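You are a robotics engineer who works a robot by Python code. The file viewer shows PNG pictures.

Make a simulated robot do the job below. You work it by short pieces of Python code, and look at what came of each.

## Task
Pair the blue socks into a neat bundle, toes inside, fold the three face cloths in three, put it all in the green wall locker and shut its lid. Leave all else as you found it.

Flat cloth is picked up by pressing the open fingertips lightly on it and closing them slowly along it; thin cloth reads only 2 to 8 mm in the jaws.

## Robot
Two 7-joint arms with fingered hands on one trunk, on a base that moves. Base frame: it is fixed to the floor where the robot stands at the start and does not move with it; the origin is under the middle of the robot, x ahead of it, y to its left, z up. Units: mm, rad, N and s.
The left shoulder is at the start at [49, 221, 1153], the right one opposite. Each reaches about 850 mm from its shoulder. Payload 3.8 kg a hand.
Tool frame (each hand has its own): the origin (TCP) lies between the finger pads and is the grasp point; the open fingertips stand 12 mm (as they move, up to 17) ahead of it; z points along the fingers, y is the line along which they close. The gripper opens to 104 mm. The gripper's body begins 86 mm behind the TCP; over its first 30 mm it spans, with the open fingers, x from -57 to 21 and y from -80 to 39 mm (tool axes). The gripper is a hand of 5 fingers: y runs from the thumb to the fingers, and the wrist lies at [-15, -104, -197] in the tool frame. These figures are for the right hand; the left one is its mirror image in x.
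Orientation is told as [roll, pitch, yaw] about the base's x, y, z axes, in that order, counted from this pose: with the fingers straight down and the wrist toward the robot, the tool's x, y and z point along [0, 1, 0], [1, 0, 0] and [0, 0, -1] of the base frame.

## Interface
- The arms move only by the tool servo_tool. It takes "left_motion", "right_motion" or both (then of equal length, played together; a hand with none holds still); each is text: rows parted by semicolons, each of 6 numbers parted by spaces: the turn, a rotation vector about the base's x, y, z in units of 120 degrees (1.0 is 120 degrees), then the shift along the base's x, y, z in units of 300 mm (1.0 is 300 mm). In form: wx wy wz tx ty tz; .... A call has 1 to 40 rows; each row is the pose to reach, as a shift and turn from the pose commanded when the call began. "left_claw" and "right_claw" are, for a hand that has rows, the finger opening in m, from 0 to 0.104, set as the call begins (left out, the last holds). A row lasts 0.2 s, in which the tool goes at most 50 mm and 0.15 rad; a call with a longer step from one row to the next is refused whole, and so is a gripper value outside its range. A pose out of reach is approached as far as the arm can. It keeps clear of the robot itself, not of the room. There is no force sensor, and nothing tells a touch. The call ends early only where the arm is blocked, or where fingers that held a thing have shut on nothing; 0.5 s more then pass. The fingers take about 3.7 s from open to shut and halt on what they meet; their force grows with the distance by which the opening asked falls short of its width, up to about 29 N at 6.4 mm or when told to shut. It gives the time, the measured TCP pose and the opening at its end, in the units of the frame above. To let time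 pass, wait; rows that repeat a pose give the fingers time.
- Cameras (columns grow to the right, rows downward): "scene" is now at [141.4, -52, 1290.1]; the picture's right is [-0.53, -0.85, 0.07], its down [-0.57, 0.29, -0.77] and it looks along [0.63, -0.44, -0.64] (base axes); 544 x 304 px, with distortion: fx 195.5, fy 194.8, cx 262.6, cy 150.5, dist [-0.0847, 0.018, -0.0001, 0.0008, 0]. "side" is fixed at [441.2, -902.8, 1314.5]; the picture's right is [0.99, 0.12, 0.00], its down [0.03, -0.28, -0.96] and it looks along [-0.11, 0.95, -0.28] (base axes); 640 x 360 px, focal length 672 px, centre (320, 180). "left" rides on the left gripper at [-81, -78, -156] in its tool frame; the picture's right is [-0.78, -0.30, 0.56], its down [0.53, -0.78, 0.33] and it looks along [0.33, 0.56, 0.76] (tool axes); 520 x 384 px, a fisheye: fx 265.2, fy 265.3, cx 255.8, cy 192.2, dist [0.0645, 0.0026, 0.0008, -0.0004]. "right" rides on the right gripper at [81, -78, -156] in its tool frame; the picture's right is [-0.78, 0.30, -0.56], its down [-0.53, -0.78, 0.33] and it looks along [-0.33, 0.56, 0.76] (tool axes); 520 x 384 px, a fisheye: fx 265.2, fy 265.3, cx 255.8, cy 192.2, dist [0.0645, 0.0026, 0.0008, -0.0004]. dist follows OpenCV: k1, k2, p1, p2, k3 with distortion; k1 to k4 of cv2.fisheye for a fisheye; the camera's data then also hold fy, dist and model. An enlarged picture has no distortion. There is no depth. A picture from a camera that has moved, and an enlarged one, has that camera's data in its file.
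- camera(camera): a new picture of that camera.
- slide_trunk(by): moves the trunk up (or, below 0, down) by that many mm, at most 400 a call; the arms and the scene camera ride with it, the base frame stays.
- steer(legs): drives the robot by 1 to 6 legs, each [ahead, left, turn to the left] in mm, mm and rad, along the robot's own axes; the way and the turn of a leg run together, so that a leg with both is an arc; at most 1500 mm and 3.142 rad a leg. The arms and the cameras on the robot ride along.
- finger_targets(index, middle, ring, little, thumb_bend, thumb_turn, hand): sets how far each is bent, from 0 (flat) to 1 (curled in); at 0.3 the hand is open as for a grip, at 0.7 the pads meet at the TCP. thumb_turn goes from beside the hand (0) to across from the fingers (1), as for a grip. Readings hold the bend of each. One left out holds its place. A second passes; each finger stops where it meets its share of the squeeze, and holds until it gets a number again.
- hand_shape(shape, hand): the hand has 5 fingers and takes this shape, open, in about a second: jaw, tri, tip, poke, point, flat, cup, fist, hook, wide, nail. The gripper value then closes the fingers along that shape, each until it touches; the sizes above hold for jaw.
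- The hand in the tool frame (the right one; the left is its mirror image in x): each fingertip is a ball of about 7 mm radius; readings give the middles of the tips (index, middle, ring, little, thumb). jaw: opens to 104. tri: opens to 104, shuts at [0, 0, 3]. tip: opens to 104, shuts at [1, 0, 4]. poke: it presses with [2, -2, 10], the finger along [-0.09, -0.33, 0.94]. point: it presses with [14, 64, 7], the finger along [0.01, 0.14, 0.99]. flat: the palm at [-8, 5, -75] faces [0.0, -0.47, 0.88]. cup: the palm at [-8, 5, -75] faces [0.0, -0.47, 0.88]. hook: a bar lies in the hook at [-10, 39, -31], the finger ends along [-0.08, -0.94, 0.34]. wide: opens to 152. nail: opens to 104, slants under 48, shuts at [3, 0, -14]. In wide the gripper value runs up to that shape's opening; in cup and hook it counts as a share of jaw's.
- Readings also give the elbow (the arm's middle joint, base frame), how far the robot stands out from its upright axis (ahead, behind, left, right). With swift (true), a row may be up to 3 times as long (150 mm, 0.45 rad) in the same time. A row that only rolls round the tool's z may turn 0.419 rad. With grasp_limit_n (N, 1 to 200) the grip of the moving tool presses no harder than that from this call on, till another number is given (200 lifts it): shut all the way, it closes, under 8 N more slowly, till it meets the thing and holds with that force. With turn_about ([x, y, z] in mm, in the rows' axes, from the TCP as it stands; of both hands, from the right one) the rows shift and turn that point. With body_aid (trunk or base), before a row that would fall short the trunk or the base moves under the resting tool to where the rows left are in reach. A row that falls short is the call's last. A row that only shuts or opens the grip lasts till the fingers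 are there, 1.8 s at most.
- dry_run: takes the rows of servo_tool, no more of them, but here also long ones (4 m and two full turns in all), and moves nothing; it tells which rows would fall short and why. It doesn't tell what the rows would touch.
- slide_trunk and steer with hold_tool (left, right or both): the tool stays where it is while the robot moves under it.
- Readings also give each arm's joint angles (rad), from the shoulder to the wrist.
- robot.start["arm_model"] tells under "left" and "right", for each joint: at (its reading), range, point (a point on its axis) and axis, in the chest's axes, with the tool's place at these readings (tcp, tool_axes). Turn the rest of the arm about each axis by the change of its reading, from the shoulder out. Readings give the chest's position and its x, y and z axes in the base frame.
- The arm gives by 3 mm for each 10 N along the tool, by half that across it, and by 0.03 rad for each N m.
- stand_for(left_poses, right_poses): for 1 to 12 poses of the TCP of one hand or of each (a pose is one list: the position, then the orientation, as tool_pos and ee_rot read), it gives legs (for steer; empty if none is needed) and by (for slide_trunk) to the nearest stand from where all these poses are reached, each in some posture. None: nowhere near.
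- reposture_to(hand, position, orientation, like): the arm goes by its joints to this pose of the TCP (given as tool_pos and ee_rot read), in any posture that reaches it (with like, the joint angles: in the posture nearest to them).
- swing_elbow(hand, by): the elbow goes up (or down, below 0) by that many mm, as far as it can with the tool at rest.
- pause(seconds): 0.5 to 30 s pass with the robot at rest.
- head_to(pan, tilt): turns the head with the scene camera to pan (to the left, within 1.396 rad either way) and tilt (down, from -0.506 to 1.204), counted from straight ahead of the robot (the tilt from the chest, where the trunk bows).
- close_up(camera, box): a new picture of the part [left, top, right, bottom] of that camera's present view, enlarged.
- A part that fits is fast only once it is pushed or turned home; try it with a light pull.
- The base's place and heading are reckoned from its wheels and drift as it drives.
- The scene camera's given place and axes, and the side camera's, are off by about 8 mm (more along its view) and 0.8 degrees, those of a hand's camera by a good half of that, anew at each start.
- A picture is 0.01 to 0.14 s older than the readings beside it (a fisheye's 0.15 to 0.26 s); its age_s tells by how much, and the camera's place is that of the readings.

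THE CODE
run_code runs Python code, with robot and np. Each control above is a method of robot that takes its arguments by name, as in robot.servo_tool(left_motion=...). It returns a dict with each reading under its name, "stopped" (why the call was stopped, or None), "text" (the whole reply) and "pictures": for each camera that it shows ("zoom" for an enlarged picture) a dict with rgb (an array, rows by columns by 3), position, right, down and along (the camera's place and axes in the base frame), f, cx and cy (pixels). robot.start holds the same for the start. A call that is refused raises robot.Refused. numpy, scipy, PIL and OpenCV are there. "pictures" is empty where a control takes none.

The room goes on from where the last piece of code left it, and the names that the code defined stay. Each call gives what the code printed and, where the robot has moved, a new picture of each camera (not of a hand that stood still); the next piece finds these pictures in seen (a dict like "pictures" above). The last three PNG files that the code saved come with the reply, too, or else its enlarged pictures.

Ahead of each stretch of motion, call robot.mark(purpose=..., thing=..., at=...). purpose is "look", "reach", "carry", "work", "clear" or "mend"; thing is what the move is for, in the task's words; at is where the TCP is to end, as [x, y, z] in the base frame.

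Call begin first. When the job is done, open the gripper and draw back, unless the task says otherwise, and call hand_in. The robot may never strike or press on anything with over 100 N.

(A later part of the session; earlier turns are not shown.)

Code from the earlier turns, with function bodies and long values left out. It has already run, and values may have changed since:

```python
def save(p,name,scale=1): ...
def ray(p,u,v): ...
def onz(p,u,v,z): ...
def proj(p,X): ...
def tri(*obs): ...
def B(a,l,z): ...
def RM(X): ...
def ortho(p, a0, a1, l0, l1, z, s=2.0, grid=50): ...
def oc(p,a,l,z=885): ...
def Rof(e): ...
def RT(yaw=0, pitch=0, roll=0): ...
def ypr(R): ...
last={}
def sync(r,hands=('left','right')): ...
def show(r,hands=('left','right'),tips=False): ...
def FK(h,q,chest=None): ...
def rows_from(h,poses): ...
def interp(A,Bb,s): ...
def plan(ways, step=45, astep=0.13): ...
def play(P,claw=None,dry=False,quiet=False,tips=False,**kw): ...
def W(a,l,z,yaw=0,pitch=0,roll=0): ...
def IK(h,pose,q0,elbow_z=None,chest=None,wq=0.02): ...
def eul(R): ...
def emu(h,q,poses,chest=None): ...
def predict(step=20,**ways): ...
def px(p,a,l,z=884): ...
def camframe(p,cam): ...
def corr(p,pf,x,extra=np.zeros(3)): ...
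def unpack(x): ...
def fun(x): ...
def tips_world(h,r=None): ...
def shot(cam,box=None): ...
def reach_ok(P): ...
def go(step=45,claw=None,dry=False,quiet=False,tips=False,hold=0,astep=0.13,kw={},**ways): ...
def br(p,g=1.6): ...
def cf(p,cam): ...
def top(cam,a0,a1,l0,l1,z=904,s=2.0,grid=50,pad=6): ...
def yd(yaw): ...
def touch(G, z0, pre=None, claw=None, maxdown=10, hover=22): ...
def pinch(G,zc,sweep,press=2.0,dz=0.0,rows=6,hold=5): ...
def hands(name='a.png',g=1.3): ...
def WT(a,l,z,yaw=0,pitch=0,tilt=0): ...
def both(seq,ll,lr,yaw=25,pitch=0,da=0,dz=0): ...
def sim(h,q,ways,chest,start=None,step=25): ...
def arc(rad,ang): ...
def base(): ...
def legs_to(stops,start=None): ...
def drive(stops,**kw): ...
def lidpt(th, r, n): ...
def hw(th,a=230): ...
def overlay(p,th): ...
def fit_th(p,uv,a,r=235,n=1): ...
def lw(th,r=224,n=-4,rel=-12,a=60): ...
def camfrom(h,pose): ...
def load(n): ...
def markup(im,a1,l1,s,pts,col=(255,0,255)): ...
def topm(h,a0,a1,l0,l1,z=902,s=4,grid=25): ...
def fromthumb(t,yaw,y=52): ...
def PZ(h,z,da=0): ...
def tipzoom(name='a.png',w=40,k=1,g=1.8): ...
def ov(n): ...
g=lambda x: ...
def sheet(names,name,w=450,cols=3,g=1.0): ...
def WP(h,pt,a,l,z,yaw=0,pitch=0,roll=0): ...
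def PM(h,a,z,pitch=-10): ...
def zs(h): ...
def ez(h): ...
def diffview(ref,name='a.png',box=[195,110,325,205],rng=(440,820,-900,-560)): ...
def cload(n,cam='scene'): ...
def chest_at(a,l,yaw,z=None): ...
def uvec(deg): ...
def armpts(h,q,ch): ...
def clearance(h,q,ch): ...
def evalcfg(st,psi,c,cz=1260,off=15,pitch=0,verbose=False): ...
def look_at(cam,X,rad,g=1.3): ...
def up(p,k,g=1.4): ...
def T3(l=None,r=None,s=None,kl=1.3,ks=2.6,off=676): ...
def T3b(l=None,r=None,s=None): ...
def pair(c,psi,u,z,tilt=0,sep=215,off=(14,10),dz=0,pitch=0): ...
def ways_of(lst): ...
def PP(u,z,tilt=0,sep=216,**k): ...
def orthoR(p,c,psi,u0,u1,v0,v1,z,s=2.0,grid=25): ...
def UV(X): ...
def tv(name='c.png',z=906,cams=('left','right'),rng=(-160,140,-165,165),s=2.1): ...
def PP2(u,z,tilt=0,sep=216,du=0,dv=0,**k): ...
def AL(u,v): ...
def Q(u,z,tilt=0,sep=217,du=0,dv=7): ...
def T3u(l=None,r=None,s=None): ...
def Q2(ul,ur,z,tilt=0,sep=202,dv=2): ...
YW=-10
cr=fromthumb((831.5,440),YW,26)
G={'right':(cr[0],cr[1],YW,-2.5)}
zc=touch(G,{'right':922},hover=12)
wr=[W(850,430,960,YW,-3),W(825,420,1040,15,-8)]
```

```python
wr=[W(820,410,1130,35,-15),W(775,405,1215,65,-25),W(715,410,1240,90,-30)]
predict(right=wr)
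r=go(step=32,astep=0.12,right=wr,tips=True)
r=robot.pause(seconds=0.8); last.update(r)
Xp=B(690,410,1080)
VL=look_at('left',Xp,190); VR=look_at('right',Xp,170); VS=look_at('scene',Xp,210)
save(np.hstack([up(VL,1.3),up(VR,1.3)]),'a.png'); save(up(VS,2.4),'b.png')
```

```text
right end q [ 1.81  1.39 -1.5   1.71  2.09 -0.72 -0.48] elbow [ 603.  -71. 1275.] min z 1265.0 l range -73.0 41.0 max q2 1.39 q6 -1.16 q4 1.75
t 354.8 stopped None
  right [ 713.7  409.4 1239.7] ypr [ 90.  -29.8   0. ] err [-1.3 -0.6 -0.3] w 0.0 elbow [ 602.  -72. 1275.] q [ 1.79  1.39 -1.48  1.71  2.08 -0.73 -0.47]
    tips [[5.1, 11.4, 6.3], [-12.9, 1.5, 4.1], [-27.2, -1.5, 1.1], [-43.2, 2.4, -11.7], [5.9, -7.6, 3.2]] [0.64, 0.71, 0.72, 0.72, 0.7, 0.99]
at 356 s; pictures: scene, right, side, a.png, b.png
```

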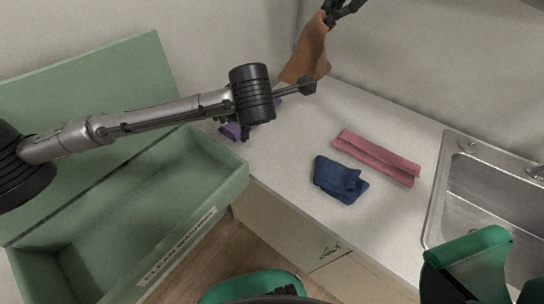

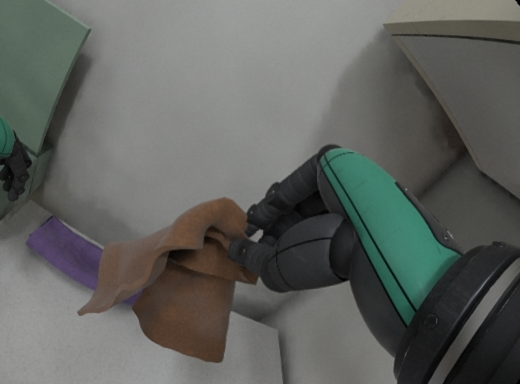

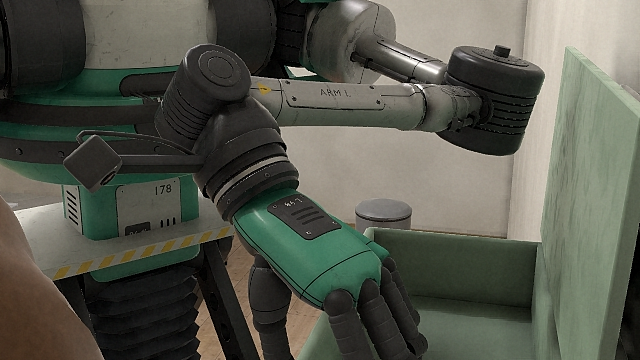

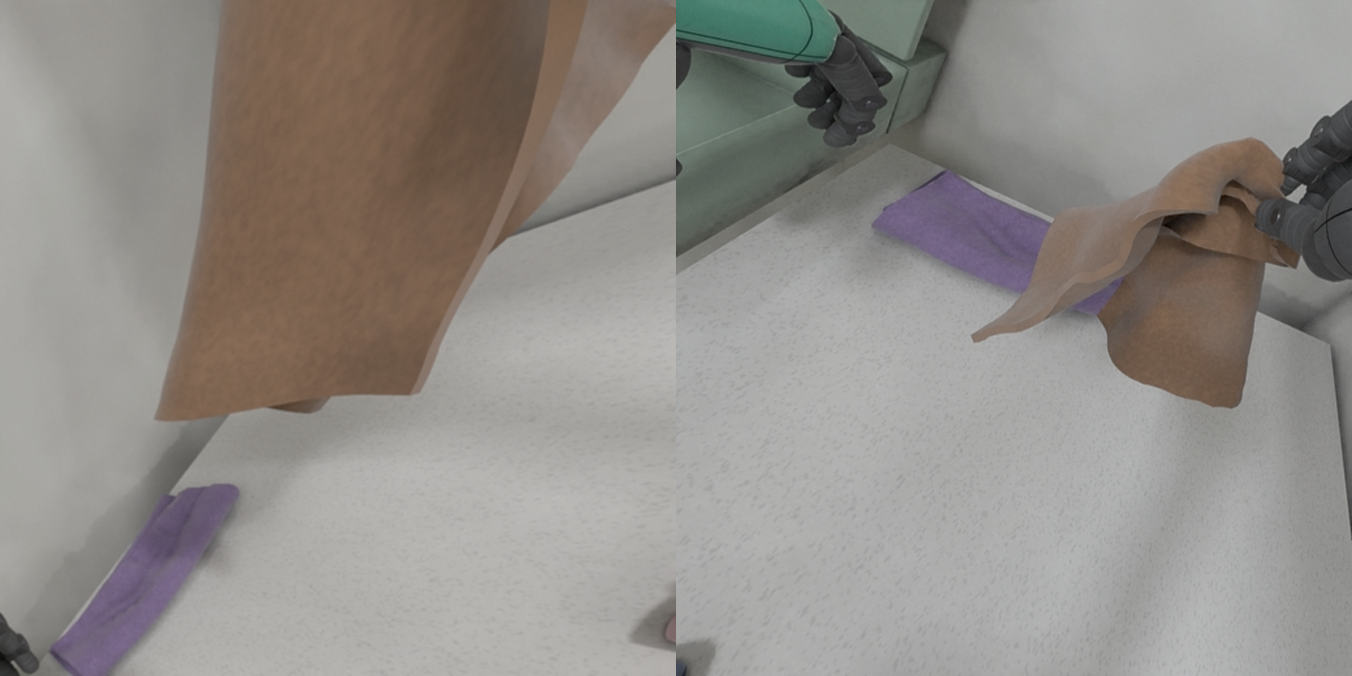

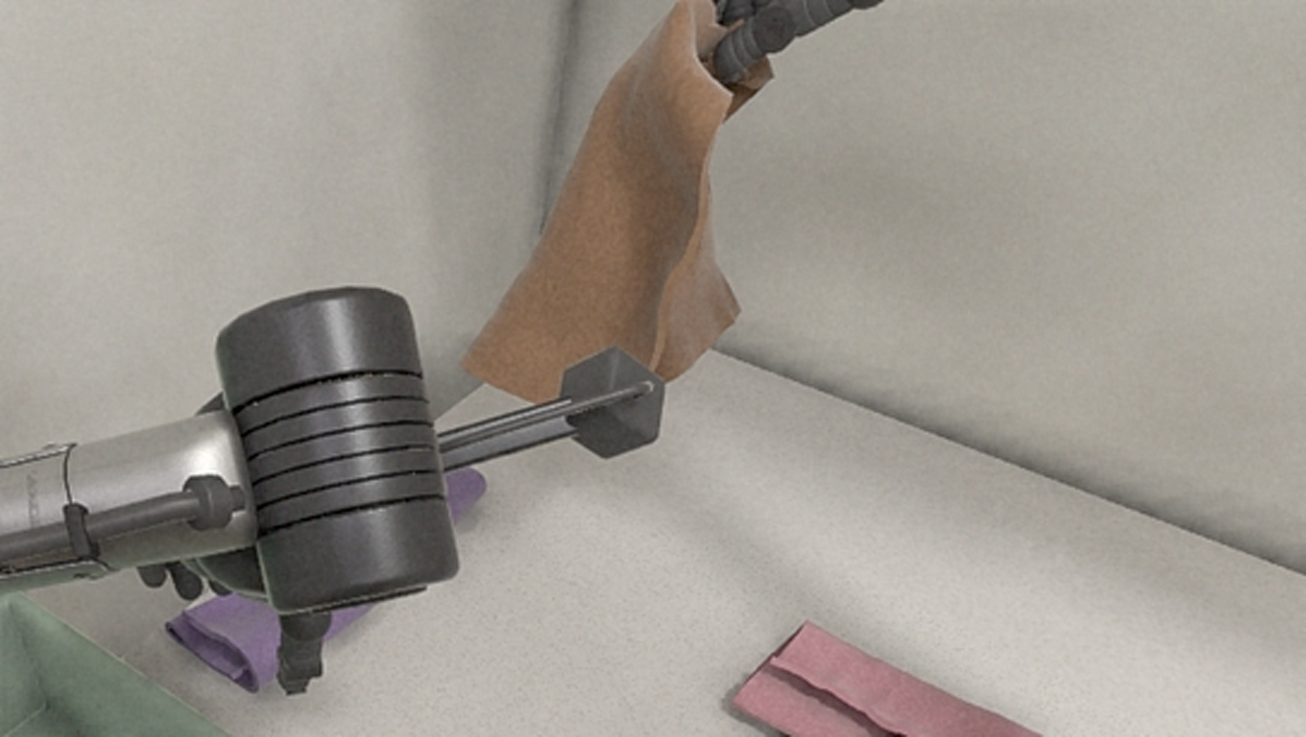

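```python
print('A',T3b((418,392),(975,338)))
print('B',T3b((158,418),None,(465,363)),T3b((158,418),(1060,212),(465,363)))
print('C',T3b(None,(1237,405),(740,315)))
print('D',T3b((320,408),(1100,315)))
Xp=B(690,410,1080)
VL2=shot('left',[250,0,520,250]); save(np.hstack([up(VL2,1.3),up(look_at('right',B(680,410,1130),120),1.3)]),'a.png')
save(up(look_at('scene',B(700,410,1200),90),2.4),'b.png')
```

```text
A (array([ 629.3,  381.3, 1088.4]), [0.7, 0.7])
B (array([ 635.8,  479.8, 1091.1]), [0.9, 0.9]) (array([ 626.1,  470.2, 1096.4]), [0.9, 4.9, 4.0])
C (array([ 787.9,  391.2, 1089. ]), [0.2, 0.2])
D (array([ 689.3,  436. , 1045.5]), [3.2, 3.2])
at 357 s; pictures: a.png, b.png
```

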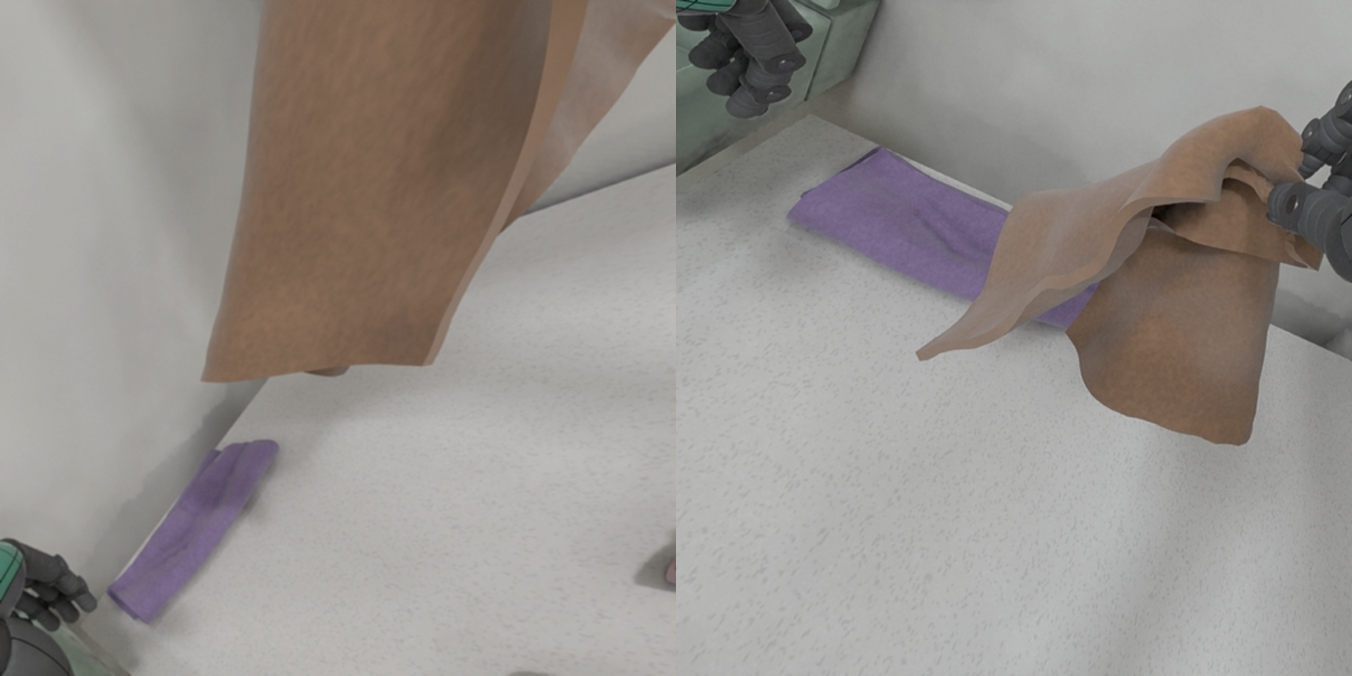

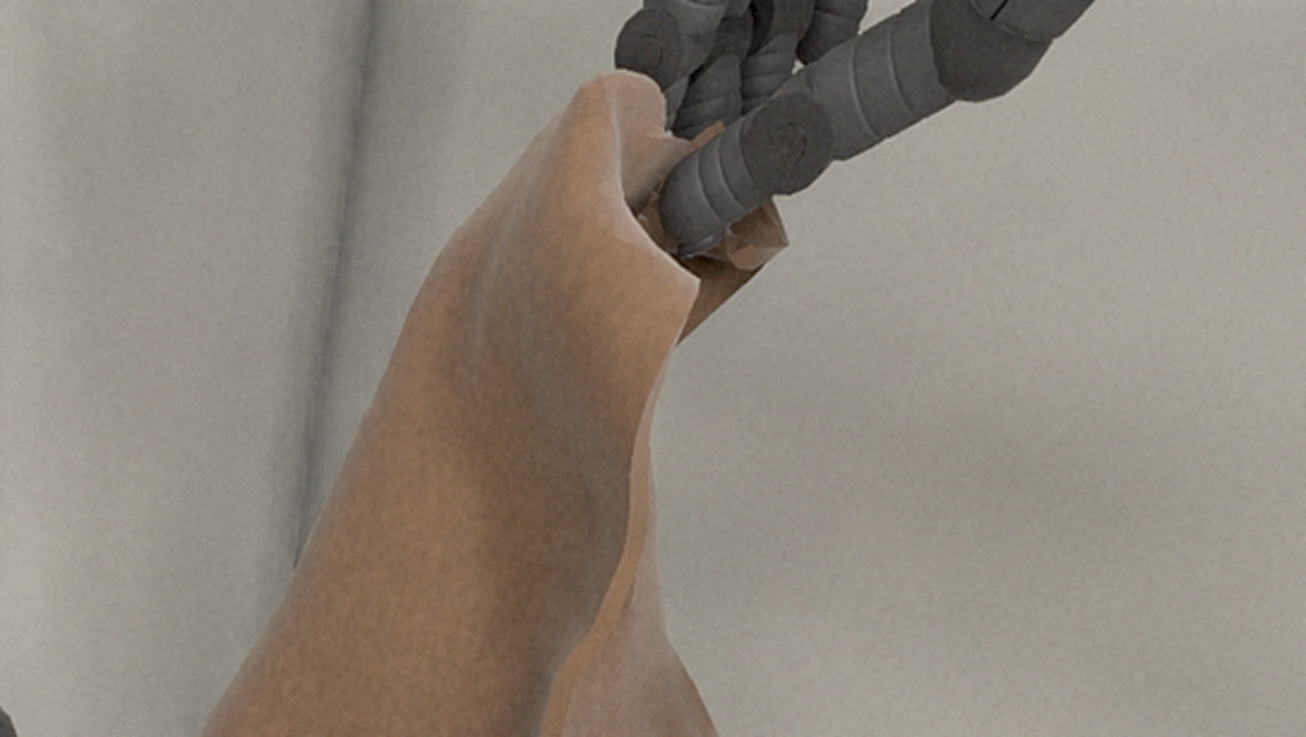

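```python
wr=[W(680,410,1160,90,-28),W(625,412,1075,90,-25),W(630,412,1045,90,-20),W(672,415,995,92,-12),W(712,418,955,94,-6)]
predict(right=wr)
robot.mark(purpose='carry',thing='brown face cloth',at=list(B(712,418,955)))
r=go(step=[32,30,15,18,18],right=wr,tips=True)
Xp=B(660,420,930)
VL=look_at('left',Xp,190); VR=look_at('right',Xp,190); VS=look_at('scene',Xp,200)
save(np.hstack([up(VL,1.3),up(VR,1.3)]),'a.png'); save(up(VS,2.4),'b.png')
save(np.hstack([top('left',470,830,280,600,908,2.1,25),top('right',470,830,280,600,908,2.1,25)]),'c.png')
```

```text
right end q [ 1.47  1.13 -1.72  1.49  1.95 -0.61 -0.61] elbow [6.200e+02 1.000e+00 1.233e+03] min z 1233.0 l range -91.0 1.0 max q2 1.47 q6 -0.69 q4 2.06
t 362.2 stopped None
  right [711.6 416.6 954.7] ypr [93.9 -6.1  0.3] err [-0.4 -1.4 -0.3] w 0.0 elbow [ 620.   -0. 1235.] q [ 1.49  1.13 -1.75  1.49  1.98 -0.61 -0.62]
    tips [[4.7, 9.6, 6.3], [-9.4, 1.6, 3.8], [-27.2, -1.5, 1.1], [-43.2, 2.4, -11.7], [7.8, -9.1, 2.1]] [0.64, 0.71, 0.72, 0.72, 0.7, 0.98]
at 362 s; pictures: scene, right, side, a.png, b.png, c.png
```

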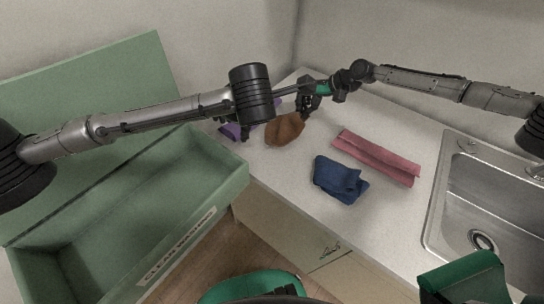

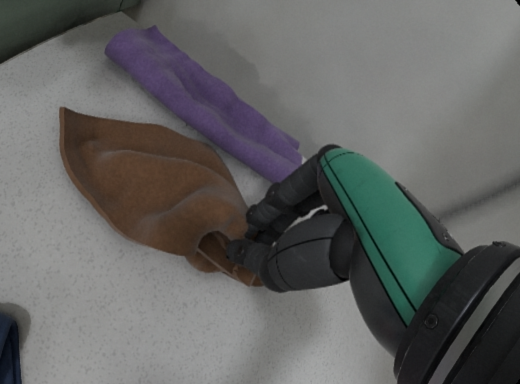

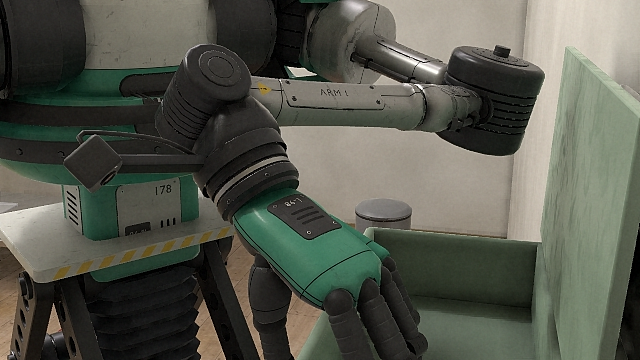

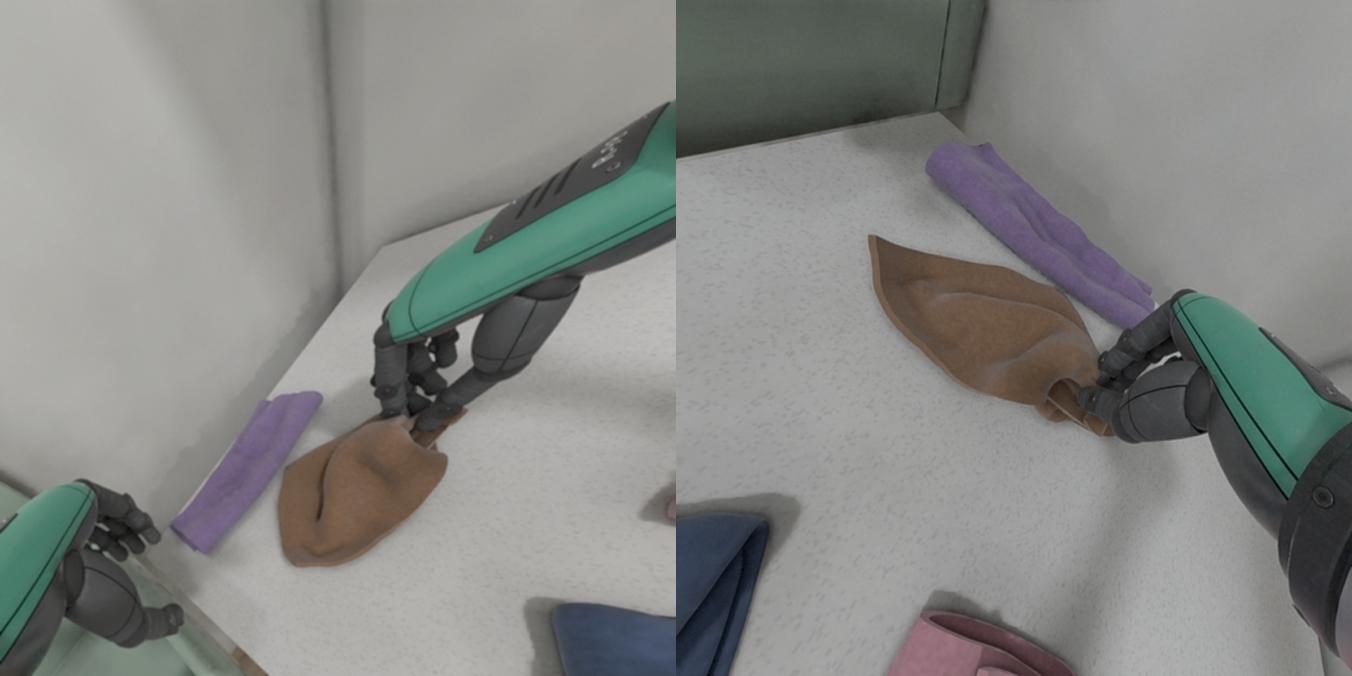

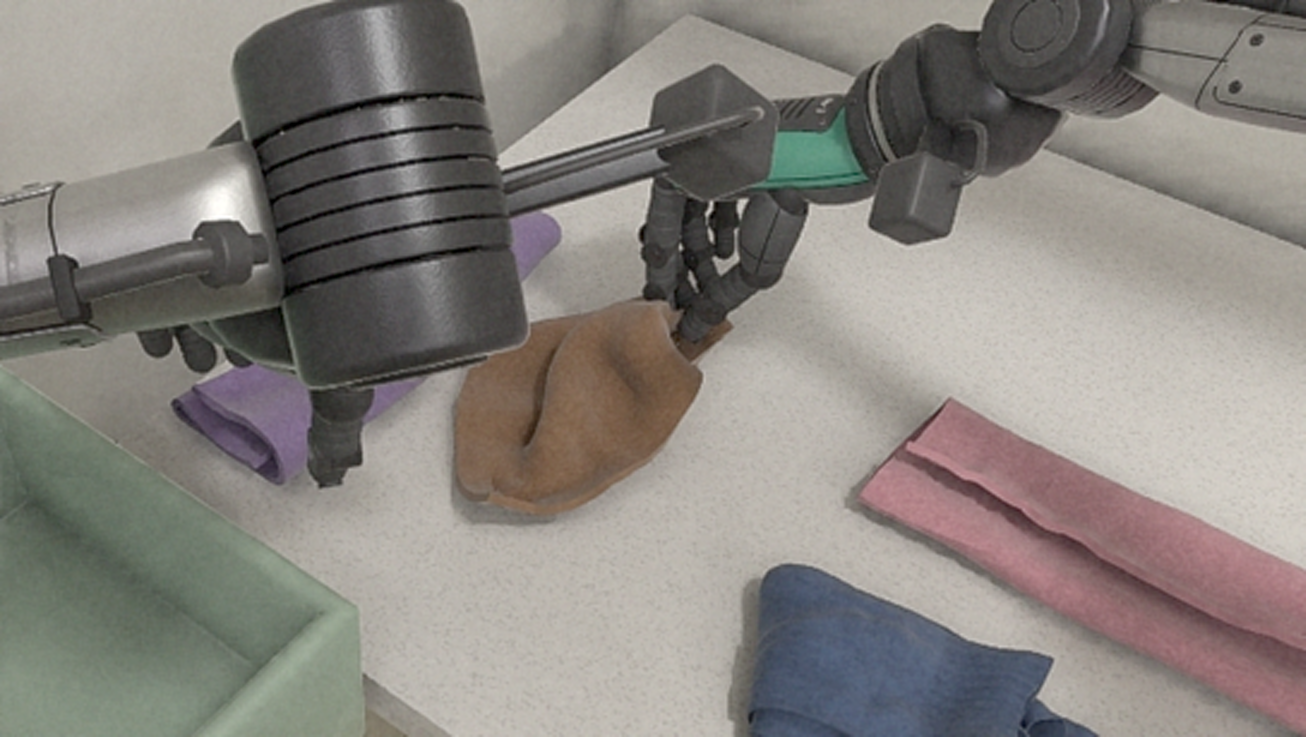

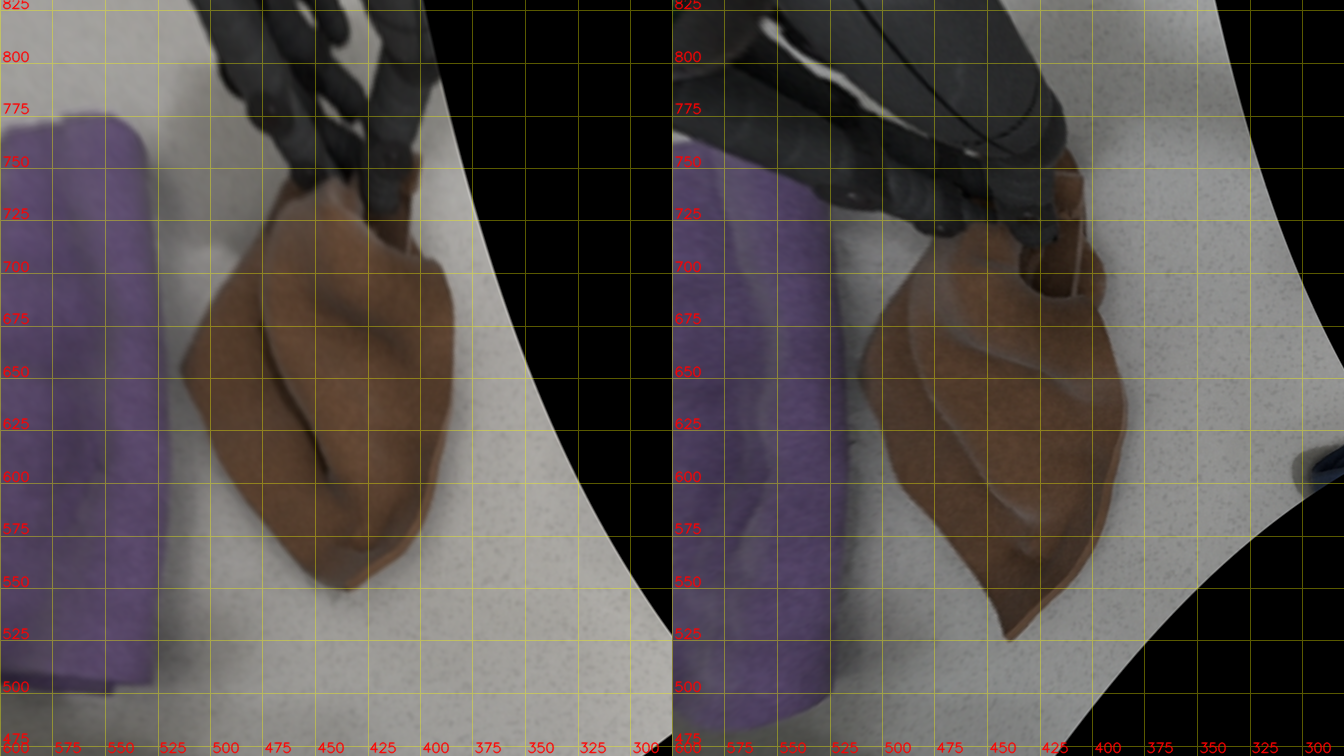

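```python
import inspect
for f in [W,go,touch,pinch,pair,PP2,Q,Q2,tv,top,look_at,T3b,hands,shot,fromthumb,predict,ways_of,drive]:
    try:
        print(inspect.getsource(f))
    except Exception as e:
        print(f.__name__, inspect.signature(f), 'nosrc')
show()
```

```text
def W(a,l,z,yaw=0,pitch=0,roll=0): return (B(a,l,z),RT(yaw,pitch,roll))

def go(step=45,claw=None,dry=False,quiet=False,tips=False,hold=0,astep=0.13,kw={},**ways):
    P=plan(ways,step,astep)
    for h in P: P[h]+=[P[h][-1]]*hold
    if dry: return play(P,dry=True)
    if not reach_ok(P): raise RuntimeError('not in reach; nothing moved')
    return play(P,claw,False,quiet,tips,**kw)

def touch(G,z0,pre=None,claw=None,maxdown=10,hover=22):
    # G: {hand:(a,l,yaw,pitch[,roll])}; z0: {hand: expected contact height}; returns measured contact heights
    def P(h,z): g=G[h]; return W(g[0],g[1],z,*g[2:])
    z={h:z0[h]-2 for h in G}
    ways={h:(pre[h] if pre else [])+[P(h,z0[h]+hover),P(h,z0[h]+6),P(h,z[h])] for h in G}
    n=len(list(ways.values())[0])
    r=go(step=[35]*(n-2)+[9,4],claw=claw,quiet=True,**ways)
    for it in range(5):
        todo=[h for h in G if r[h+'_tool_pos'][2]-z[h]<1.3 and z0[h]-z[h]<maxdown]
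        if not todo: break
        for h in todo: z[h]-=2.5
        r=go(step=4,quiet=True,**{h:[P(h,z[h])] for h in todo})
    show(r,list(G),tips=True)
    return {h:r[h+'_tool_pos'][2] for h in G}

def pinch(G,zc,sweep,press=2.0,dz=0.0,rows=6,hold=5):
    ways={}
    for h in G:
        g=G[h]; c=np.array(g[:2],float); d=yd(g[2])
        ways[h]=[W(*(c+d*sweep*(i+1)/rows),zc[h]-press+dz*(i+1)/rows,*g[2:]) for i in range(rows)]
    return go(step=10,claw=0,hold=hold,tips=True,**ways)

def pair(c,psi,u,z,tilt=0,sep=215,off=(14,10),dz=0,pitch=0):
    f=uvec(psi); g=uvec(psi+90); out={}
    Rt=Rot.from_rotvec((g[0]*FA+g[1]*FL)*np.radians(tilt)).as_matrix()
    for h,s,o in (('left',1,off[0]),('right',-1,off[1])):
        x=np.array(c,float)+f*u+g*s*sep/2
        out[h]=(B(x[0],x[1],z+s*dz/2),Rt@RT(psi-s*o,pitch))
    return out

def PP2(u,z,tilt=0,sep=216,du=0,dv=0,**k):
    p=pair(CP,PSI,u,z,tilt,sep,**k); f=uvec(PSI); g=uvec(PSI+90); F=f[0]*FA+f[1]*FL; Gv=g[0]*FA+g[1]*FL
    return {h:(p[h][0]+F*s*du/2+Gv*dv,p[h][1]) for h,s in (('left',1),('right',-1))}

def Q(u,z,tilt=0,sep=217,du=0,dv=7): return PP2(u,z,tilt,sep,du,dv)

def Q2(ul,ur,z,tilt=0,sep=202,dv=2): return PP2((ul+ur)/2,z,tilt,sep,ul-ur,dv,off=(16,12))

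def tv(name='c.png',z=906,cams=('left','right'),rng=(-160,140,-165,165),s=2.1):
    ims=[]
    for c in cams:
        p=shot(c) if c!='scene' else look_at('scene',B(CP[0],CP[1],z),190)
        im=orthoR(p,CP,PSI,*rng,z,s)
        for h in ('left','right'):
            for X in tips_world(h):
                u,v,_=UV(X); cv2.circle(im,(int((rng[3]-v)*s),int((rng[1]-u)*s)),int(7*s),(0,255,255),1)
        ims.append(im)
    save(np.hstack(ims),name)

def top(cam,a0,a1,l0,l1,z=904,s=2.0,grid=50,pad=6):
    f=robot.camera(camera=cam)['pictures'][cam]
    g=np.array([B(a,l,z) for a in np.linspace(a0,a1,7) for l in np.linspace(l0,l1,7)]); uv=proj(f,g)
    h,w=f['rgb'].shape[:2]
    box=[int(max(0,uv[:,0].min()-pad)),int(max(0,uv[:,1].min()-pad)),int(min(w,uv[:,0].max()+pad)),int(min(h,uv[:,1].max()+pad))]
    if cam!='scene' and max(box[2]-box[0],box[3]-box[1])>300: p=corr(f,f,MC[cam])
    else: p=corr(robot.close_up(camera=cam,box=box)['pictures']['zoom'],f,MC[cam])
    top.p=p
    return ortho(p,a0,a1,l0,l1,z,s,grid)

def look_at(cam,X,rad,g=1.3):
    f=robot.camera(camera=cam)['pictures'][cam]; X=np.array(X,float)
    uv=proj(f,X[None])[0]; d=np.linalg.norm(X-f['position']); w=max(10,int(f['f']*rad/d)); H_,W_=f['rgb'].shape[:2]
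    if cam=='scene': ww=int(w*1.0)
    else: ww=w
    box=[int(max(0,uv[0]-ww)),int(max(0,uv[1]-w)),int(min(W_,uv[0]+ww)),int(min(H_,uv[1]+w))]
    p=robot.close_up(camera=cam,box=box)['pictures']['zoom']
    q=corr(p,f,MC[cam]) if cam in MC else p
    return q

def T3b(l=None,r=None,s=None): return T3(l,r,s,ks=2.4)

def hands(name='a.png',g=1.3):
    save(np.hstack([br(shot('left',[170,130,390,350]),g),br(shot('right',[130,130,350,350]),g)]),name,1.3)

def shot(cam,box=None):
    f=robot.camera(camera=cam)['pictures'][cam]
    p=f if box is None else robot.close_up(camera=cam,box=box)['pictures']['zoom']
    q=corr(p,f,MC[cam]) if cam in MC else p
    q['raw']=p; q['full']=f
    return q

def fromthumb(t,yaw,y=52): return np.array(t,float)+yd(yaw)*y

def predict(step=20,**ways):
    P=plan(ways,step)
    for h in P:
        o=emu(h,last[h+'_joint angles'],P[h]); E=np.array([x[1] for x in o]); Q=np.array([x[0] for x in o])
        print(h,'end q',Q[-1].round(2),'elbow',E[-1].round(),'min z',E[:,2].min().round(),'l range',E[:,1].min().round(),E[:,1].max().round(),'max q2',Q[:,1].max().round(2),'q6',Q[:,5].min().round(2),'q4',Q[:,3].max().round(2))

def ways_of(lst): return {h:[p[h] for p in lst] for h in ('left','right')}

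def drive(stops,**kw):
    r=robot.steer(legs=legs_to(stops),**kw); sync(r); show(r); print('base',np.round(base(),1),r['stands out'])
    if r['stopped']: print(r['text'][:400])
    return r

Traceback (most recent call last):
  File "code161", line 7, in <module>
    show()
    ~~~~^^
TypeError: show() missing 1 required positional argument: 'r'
at 362 s; pictures: none, as the robot has not moved
```

```python
VL=shot('left'); VR=shot('right'); VS=look_at('scene',B(640,440,920),260)
save(np.hstack([up(VL,1.3),up(VR,1.3)]),'a.png'); save(up(VS,2.4),'b.png')
p=robot.camera(camera='scene')['pictures']['scene']; save(p['rgb'],'c.png',2)
```

```text
at 362 s; pictures: a.png, b.png, c.png
```

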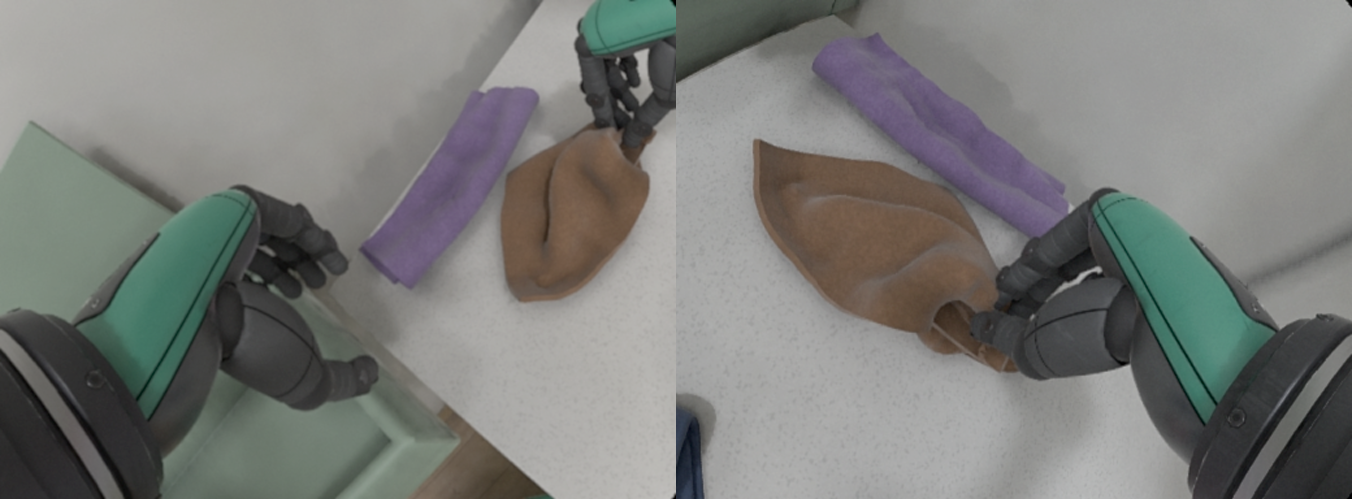

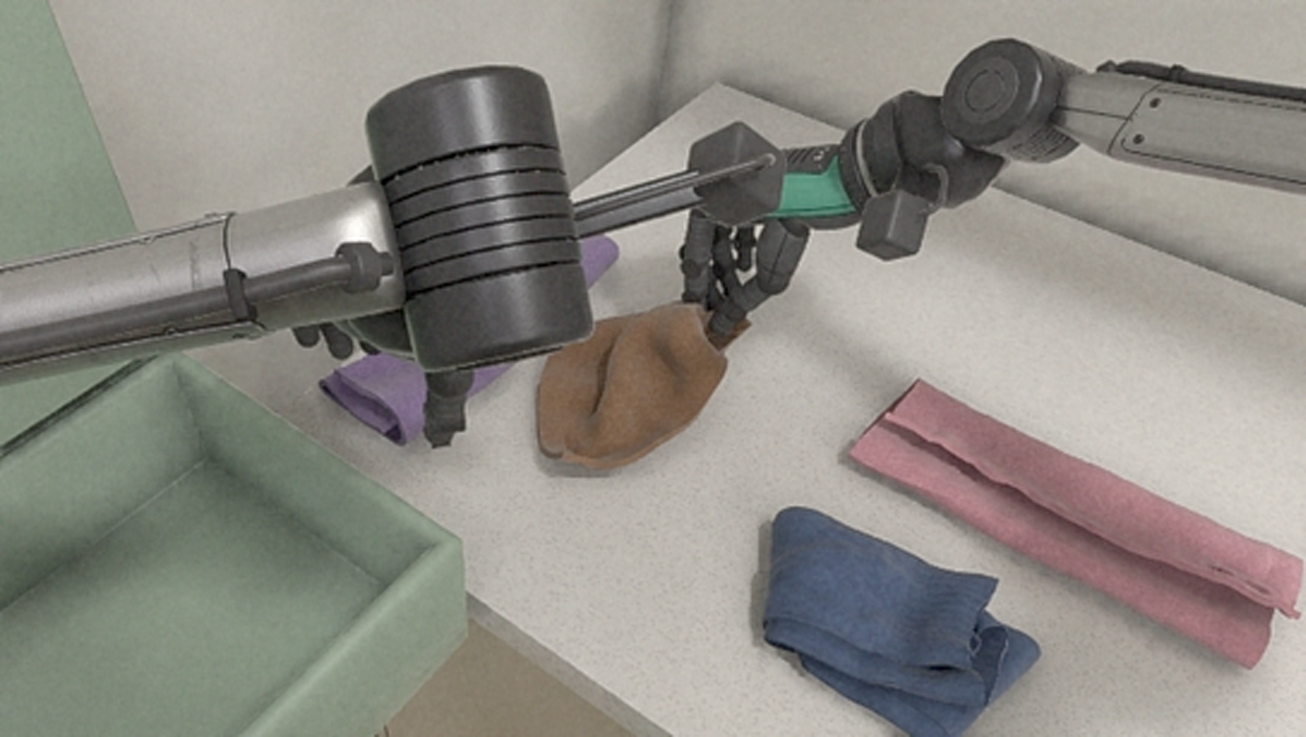

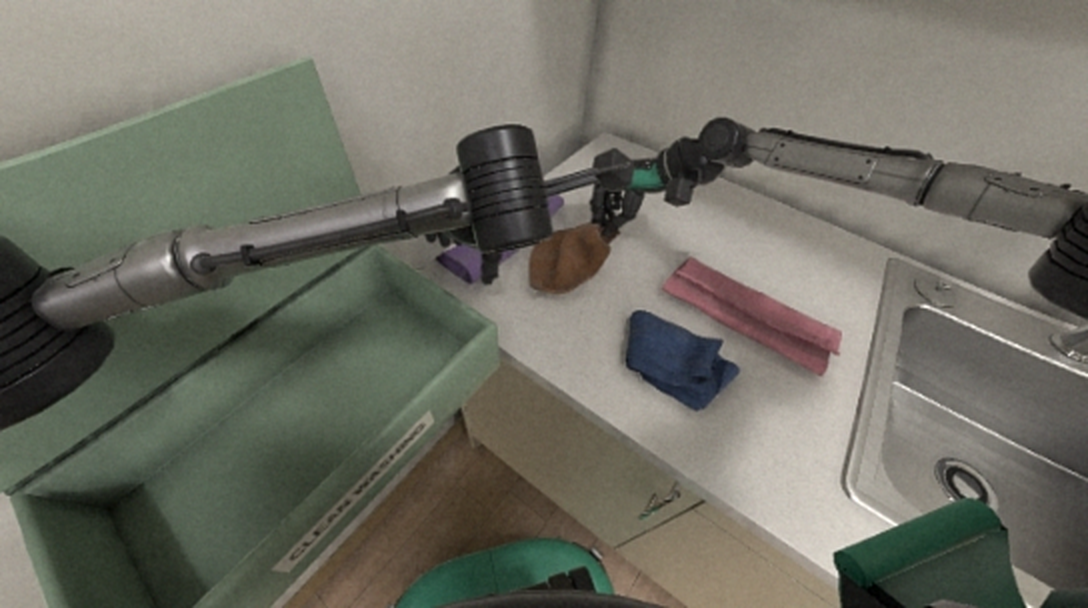

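```python
VL=look_at('left',B(620,440,920),140); VR=look_at('right',B(620,440,920),140); VS=look_at('scene',B(640,440,920),140)
print(VL['rgb'].shape,VR['rgb'].shape,VS['rgb'].shape)
save(np.hstack([up(VL,1.3),up(VR,1.3)]) if VL['rgb'].shape[0]==VR['rgb'].shape[0] else up(VL,1.3),'a.png'); save(up(VR,2),'b.png'); save(up(VS,2.4),'c.png')
```

```text
(520, 520, 3) (520, 520, 3) (307, 544, 3)
at 362 s; pictures: a.png, b.png, c.png
```

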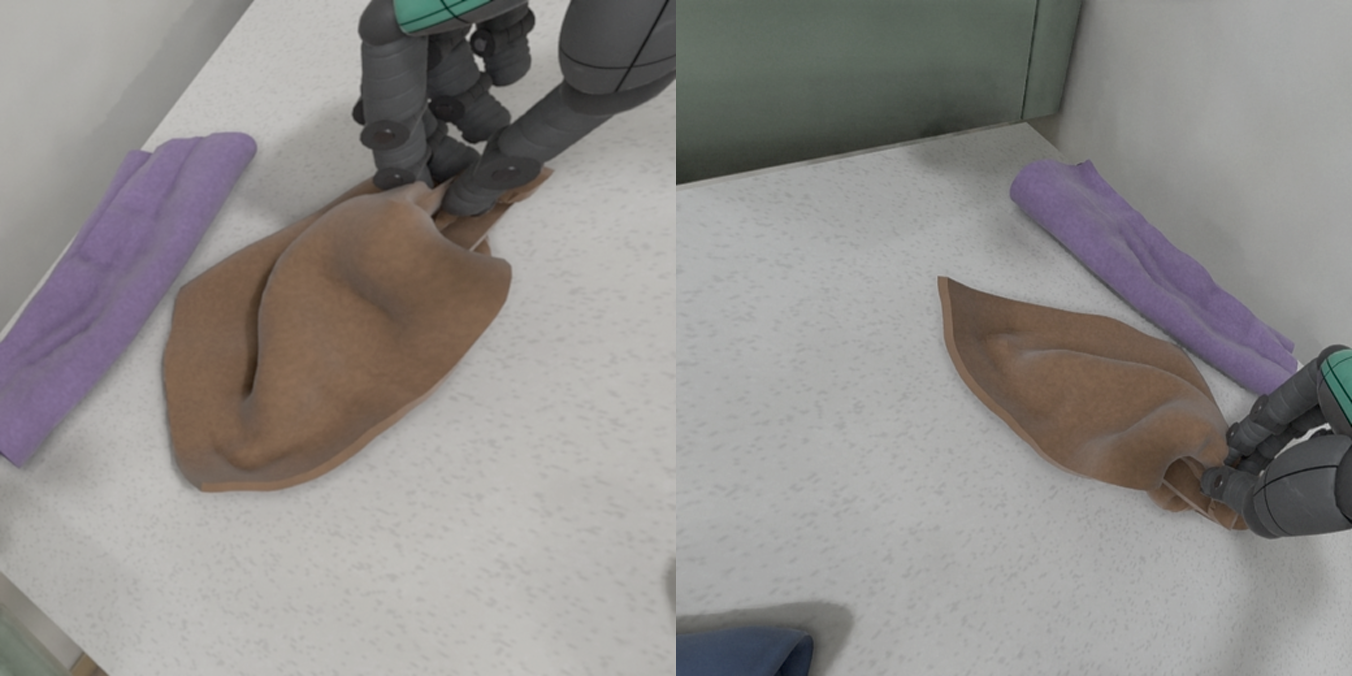

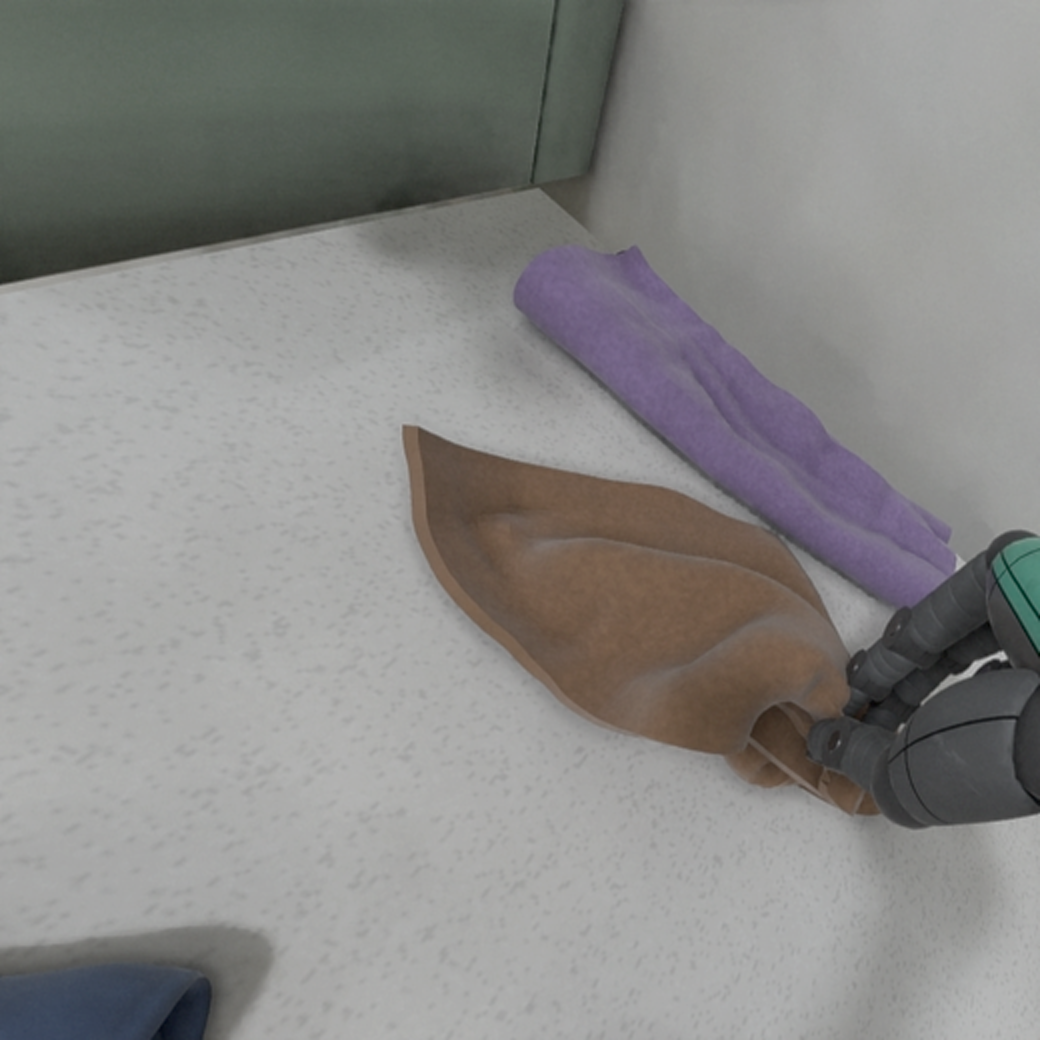

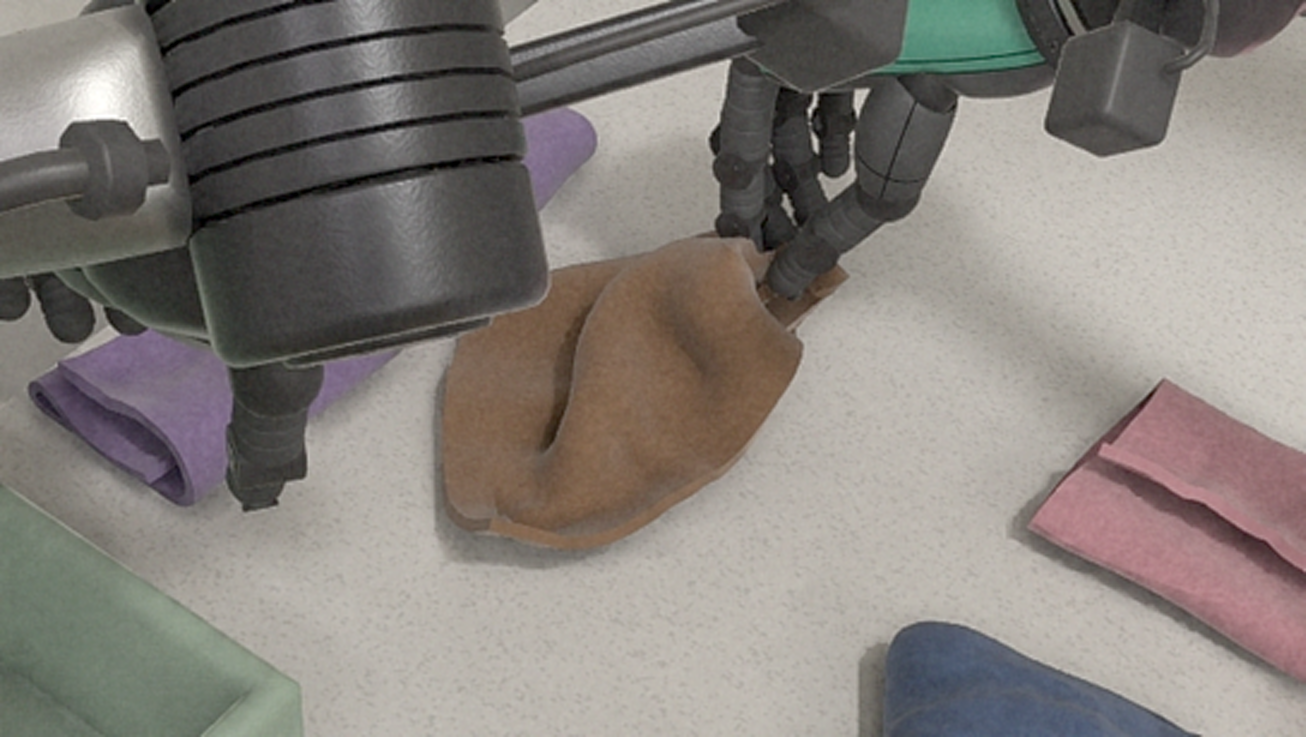

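```python
print('tip',T3b((203,487),(943,278),(493,521)))
print('far bend',T3b((180,288),(1185,350),None))
print('near bend',T3b((510,270),(1160,488),(802,345)))
print('corner C',T3b((552,171),None,(847,272)))
print('ridge start',T3b((243,455),(995,340),(520,512)))
ims=[ortho(p,500,800,340,560,910,2.0) for p in (VL,VR,VS)]
save(br({'rgb':np.hstack(ims)},1.3),'a.png')
print(last['left_joint angles'],last['right_joint angles'],last['left_width'],last['right_width'],last['right_fingertips'])
```

```text
tip (array([543.9, 423.4, 937.3]), [0.9, 1.8, 1.0])
far bend (array([657.2, 516.8, 903.2]), [0.5, 0.5])
near bend (array([680.2, 386.4, 940.9]), [3.4, 2.7, 0.7])
corner C (array([717.4, 391. , 948.8]), [0.2, 0.2])
ridge start (array([570.4, 426.3, 914.3]), [2.1, 3.8, 4.0])
[1.375, 0.199, -1.461, 1.848, 0.571, -1.829, 1.662] [1.491, 1.134, -1.747, 1.491, 1.976, -0.606, -0.625] 48.5 0.0 [[4.7, 9.6, 6.3], [-9.4, 1.6, 3.8], [-27.2, -1.5, 1.1], [-43.2, 2.4, -11.7], [7.8, -9.1, 2.1]]
at 362 s; pictures: a.png
```

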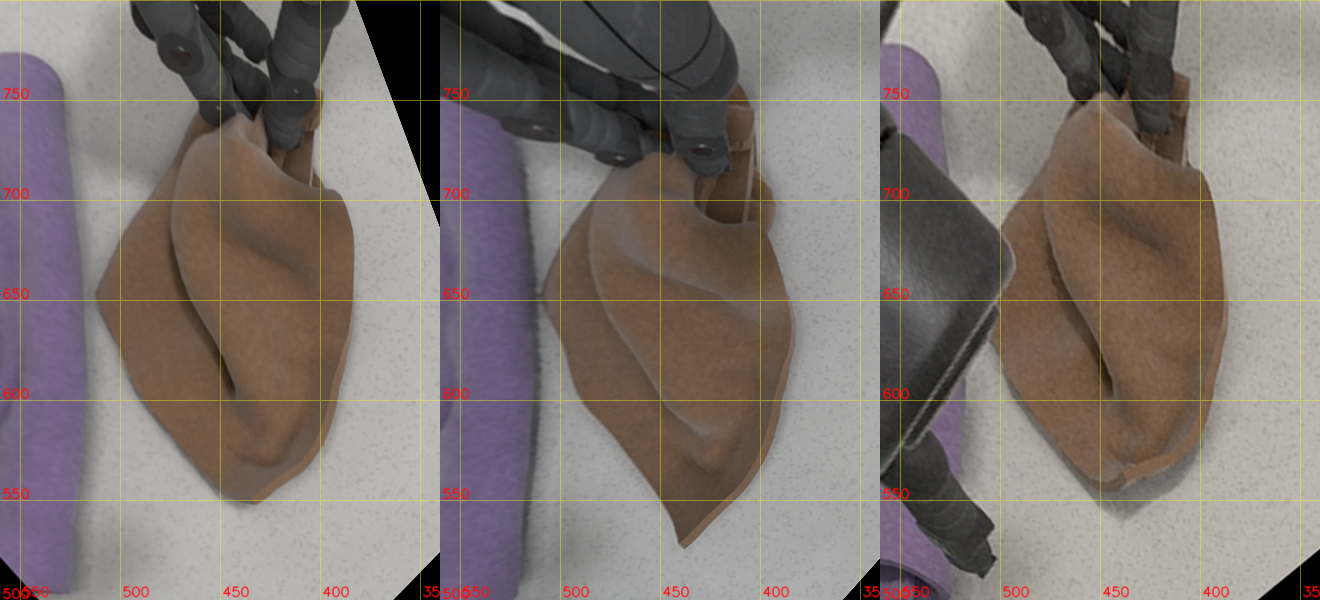

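```python
def curve3(pa,ka,ptsa,pb,kb,ptsb,offb=0):
    ptsb=np.array(ptsb,float); ptsb[:,0]-=offb
    dense=np.vstack([np.linspace(ptsb[i],ptsb[i+1],15,endpoint=False) for i in range(len(ptsb)-1)]+[ptsb[-1:]])
    out=[]
    for x,y in ptsa:
        best=None
        for u,v in dense:
            X,e=tri((pa,x/ka,y/ka),(pb,u/kb,v/kb))
            if best is None or sum(e)<best[0]: best=(sum(e),RM(X))
        out.append(best[1]); print(best[1].round(),round(best[0],1))
    return np.array(out)
print('near'); N=curve3(VL,1.3,[(203,487),(240,487),(280,484),(320,470),(360,443),(400,412),(440,382),(480,335),(510,290)],VR,1.3,[(943,278),(945,305),(948,335),(965,370),(990,400),(1020,430),(1050,458),(1090,478),(1130,487),(1160,488)],676)
print('far'); F_=curve3(VL,1.3,[(203,487),(185,478),(172,455),(166,410),(163,370),(170,330),(180,288)],VR,1.3,[(947,278),(975,290),(1010,300),(1060,311),(1110,318),(1150,335),(1185,350)],676)
for yw in (15,25,35):
    predict(left=[W(520,440,1000,(64+yw)/2,-4),W(555,425,921,yw,0)])
```

```text
near
[744. 729. -18.] 1.8
[552. 412. 938.] 0.2
[562. 402. 935.] 0.2
[574. 393. 938.] 0.0
[580. 383. 966.] 0.0
[585. 376. 988.] 0.2
[ 590.  371. 1004.] 0.0
[655. 381. 928.] 0.2
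[667. 380. 943.] 0.0
far
[545. 425. 934.] 0.0
[548. 439. 919.] 0.0
[558. 455. 908.] 0.2
[579. 474. 907.] 0.4
[600. 488. 910.] 0.4
[627. 503. 906.] 0.6
[655. 515. 905.] 0.4
left end q [ 1.28  0.11 -1.6   1.44  0.77 -1.    0.86] elbow [ 143.  523. 1161.] min z 1161.0 l range 523.0 545.0 max q2 0.2 q6 -1.73 q4 1.82
left end q [ 1.27  0.07 -1.59  1.44  0.68 -1.11  1.06] elbow [ 150.  516. 1157.] min z 1157.0 l range 516.0 543.0 max q2 0.19 q6 -1.74 q4 1.81
left end q [ 1.25  0.02 -1.59  1.42  0.61 -1.23  1.23] elbow [ 160.  506. 1155.] min z 1155.0 l range 506.0 542.0 max q2 0.18 q6 -1.76 q4 1.8
at 362 s; pictures: none, as the robot has not moved
```

```python
YA=35; cA=np.array([563.5,420.0]); c0=cA-yd(YA)*8
robot.mark(purpose='reach',thing='brown face cloth (free corner)',at=list(B(cA[0],cA[1],920)))
r=go(left=[W(520,432,1010,46,-3),W(c0[0],c0[1],966,YA,0)],step=[35,25],claw={'left':36},tips=True)
VL=look_at('left',B(565,420,930),90); VR=look_at('right',B(565,420,940),90); VS=look_at('scene',B(580,420,940),110)
save(np.hstack([up(VL,1.3),up(VR,1.3)]),'a.png'); save(up(VS,2.4),'b.png')
print([RM(x).round() for x in tips_world('left')])
```

```text
t 363.8 stopped None
  left [556.7 413.2 966.1] ypr [35.   0.2 -0.1] err [-0.2 -2.2  0.1] w 35.9 elbow [ 165.  508. 1170.] q [ 1.3   0.01 -1.52  1.48  0.66 -1.32  1.22]
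    tips [[-6.0, 25.2, 3.7], [10.7, 24.7, 3.7], [28.2, 25.7, 0.8], [42.5, 28.6, -12.4], [0.4, -26.3, 2.6]] [0.56, 0.56, 0.56, 0.56, 0.56, 1.0]
[array([581., 423., 962.]), array([571., 436., 962.]), array([562., 451., 965.]), array([556., 464., 978.]), array([535., 398., 964.])]
at 364 s; pictures: scene, left, side, a.png, b.png
```

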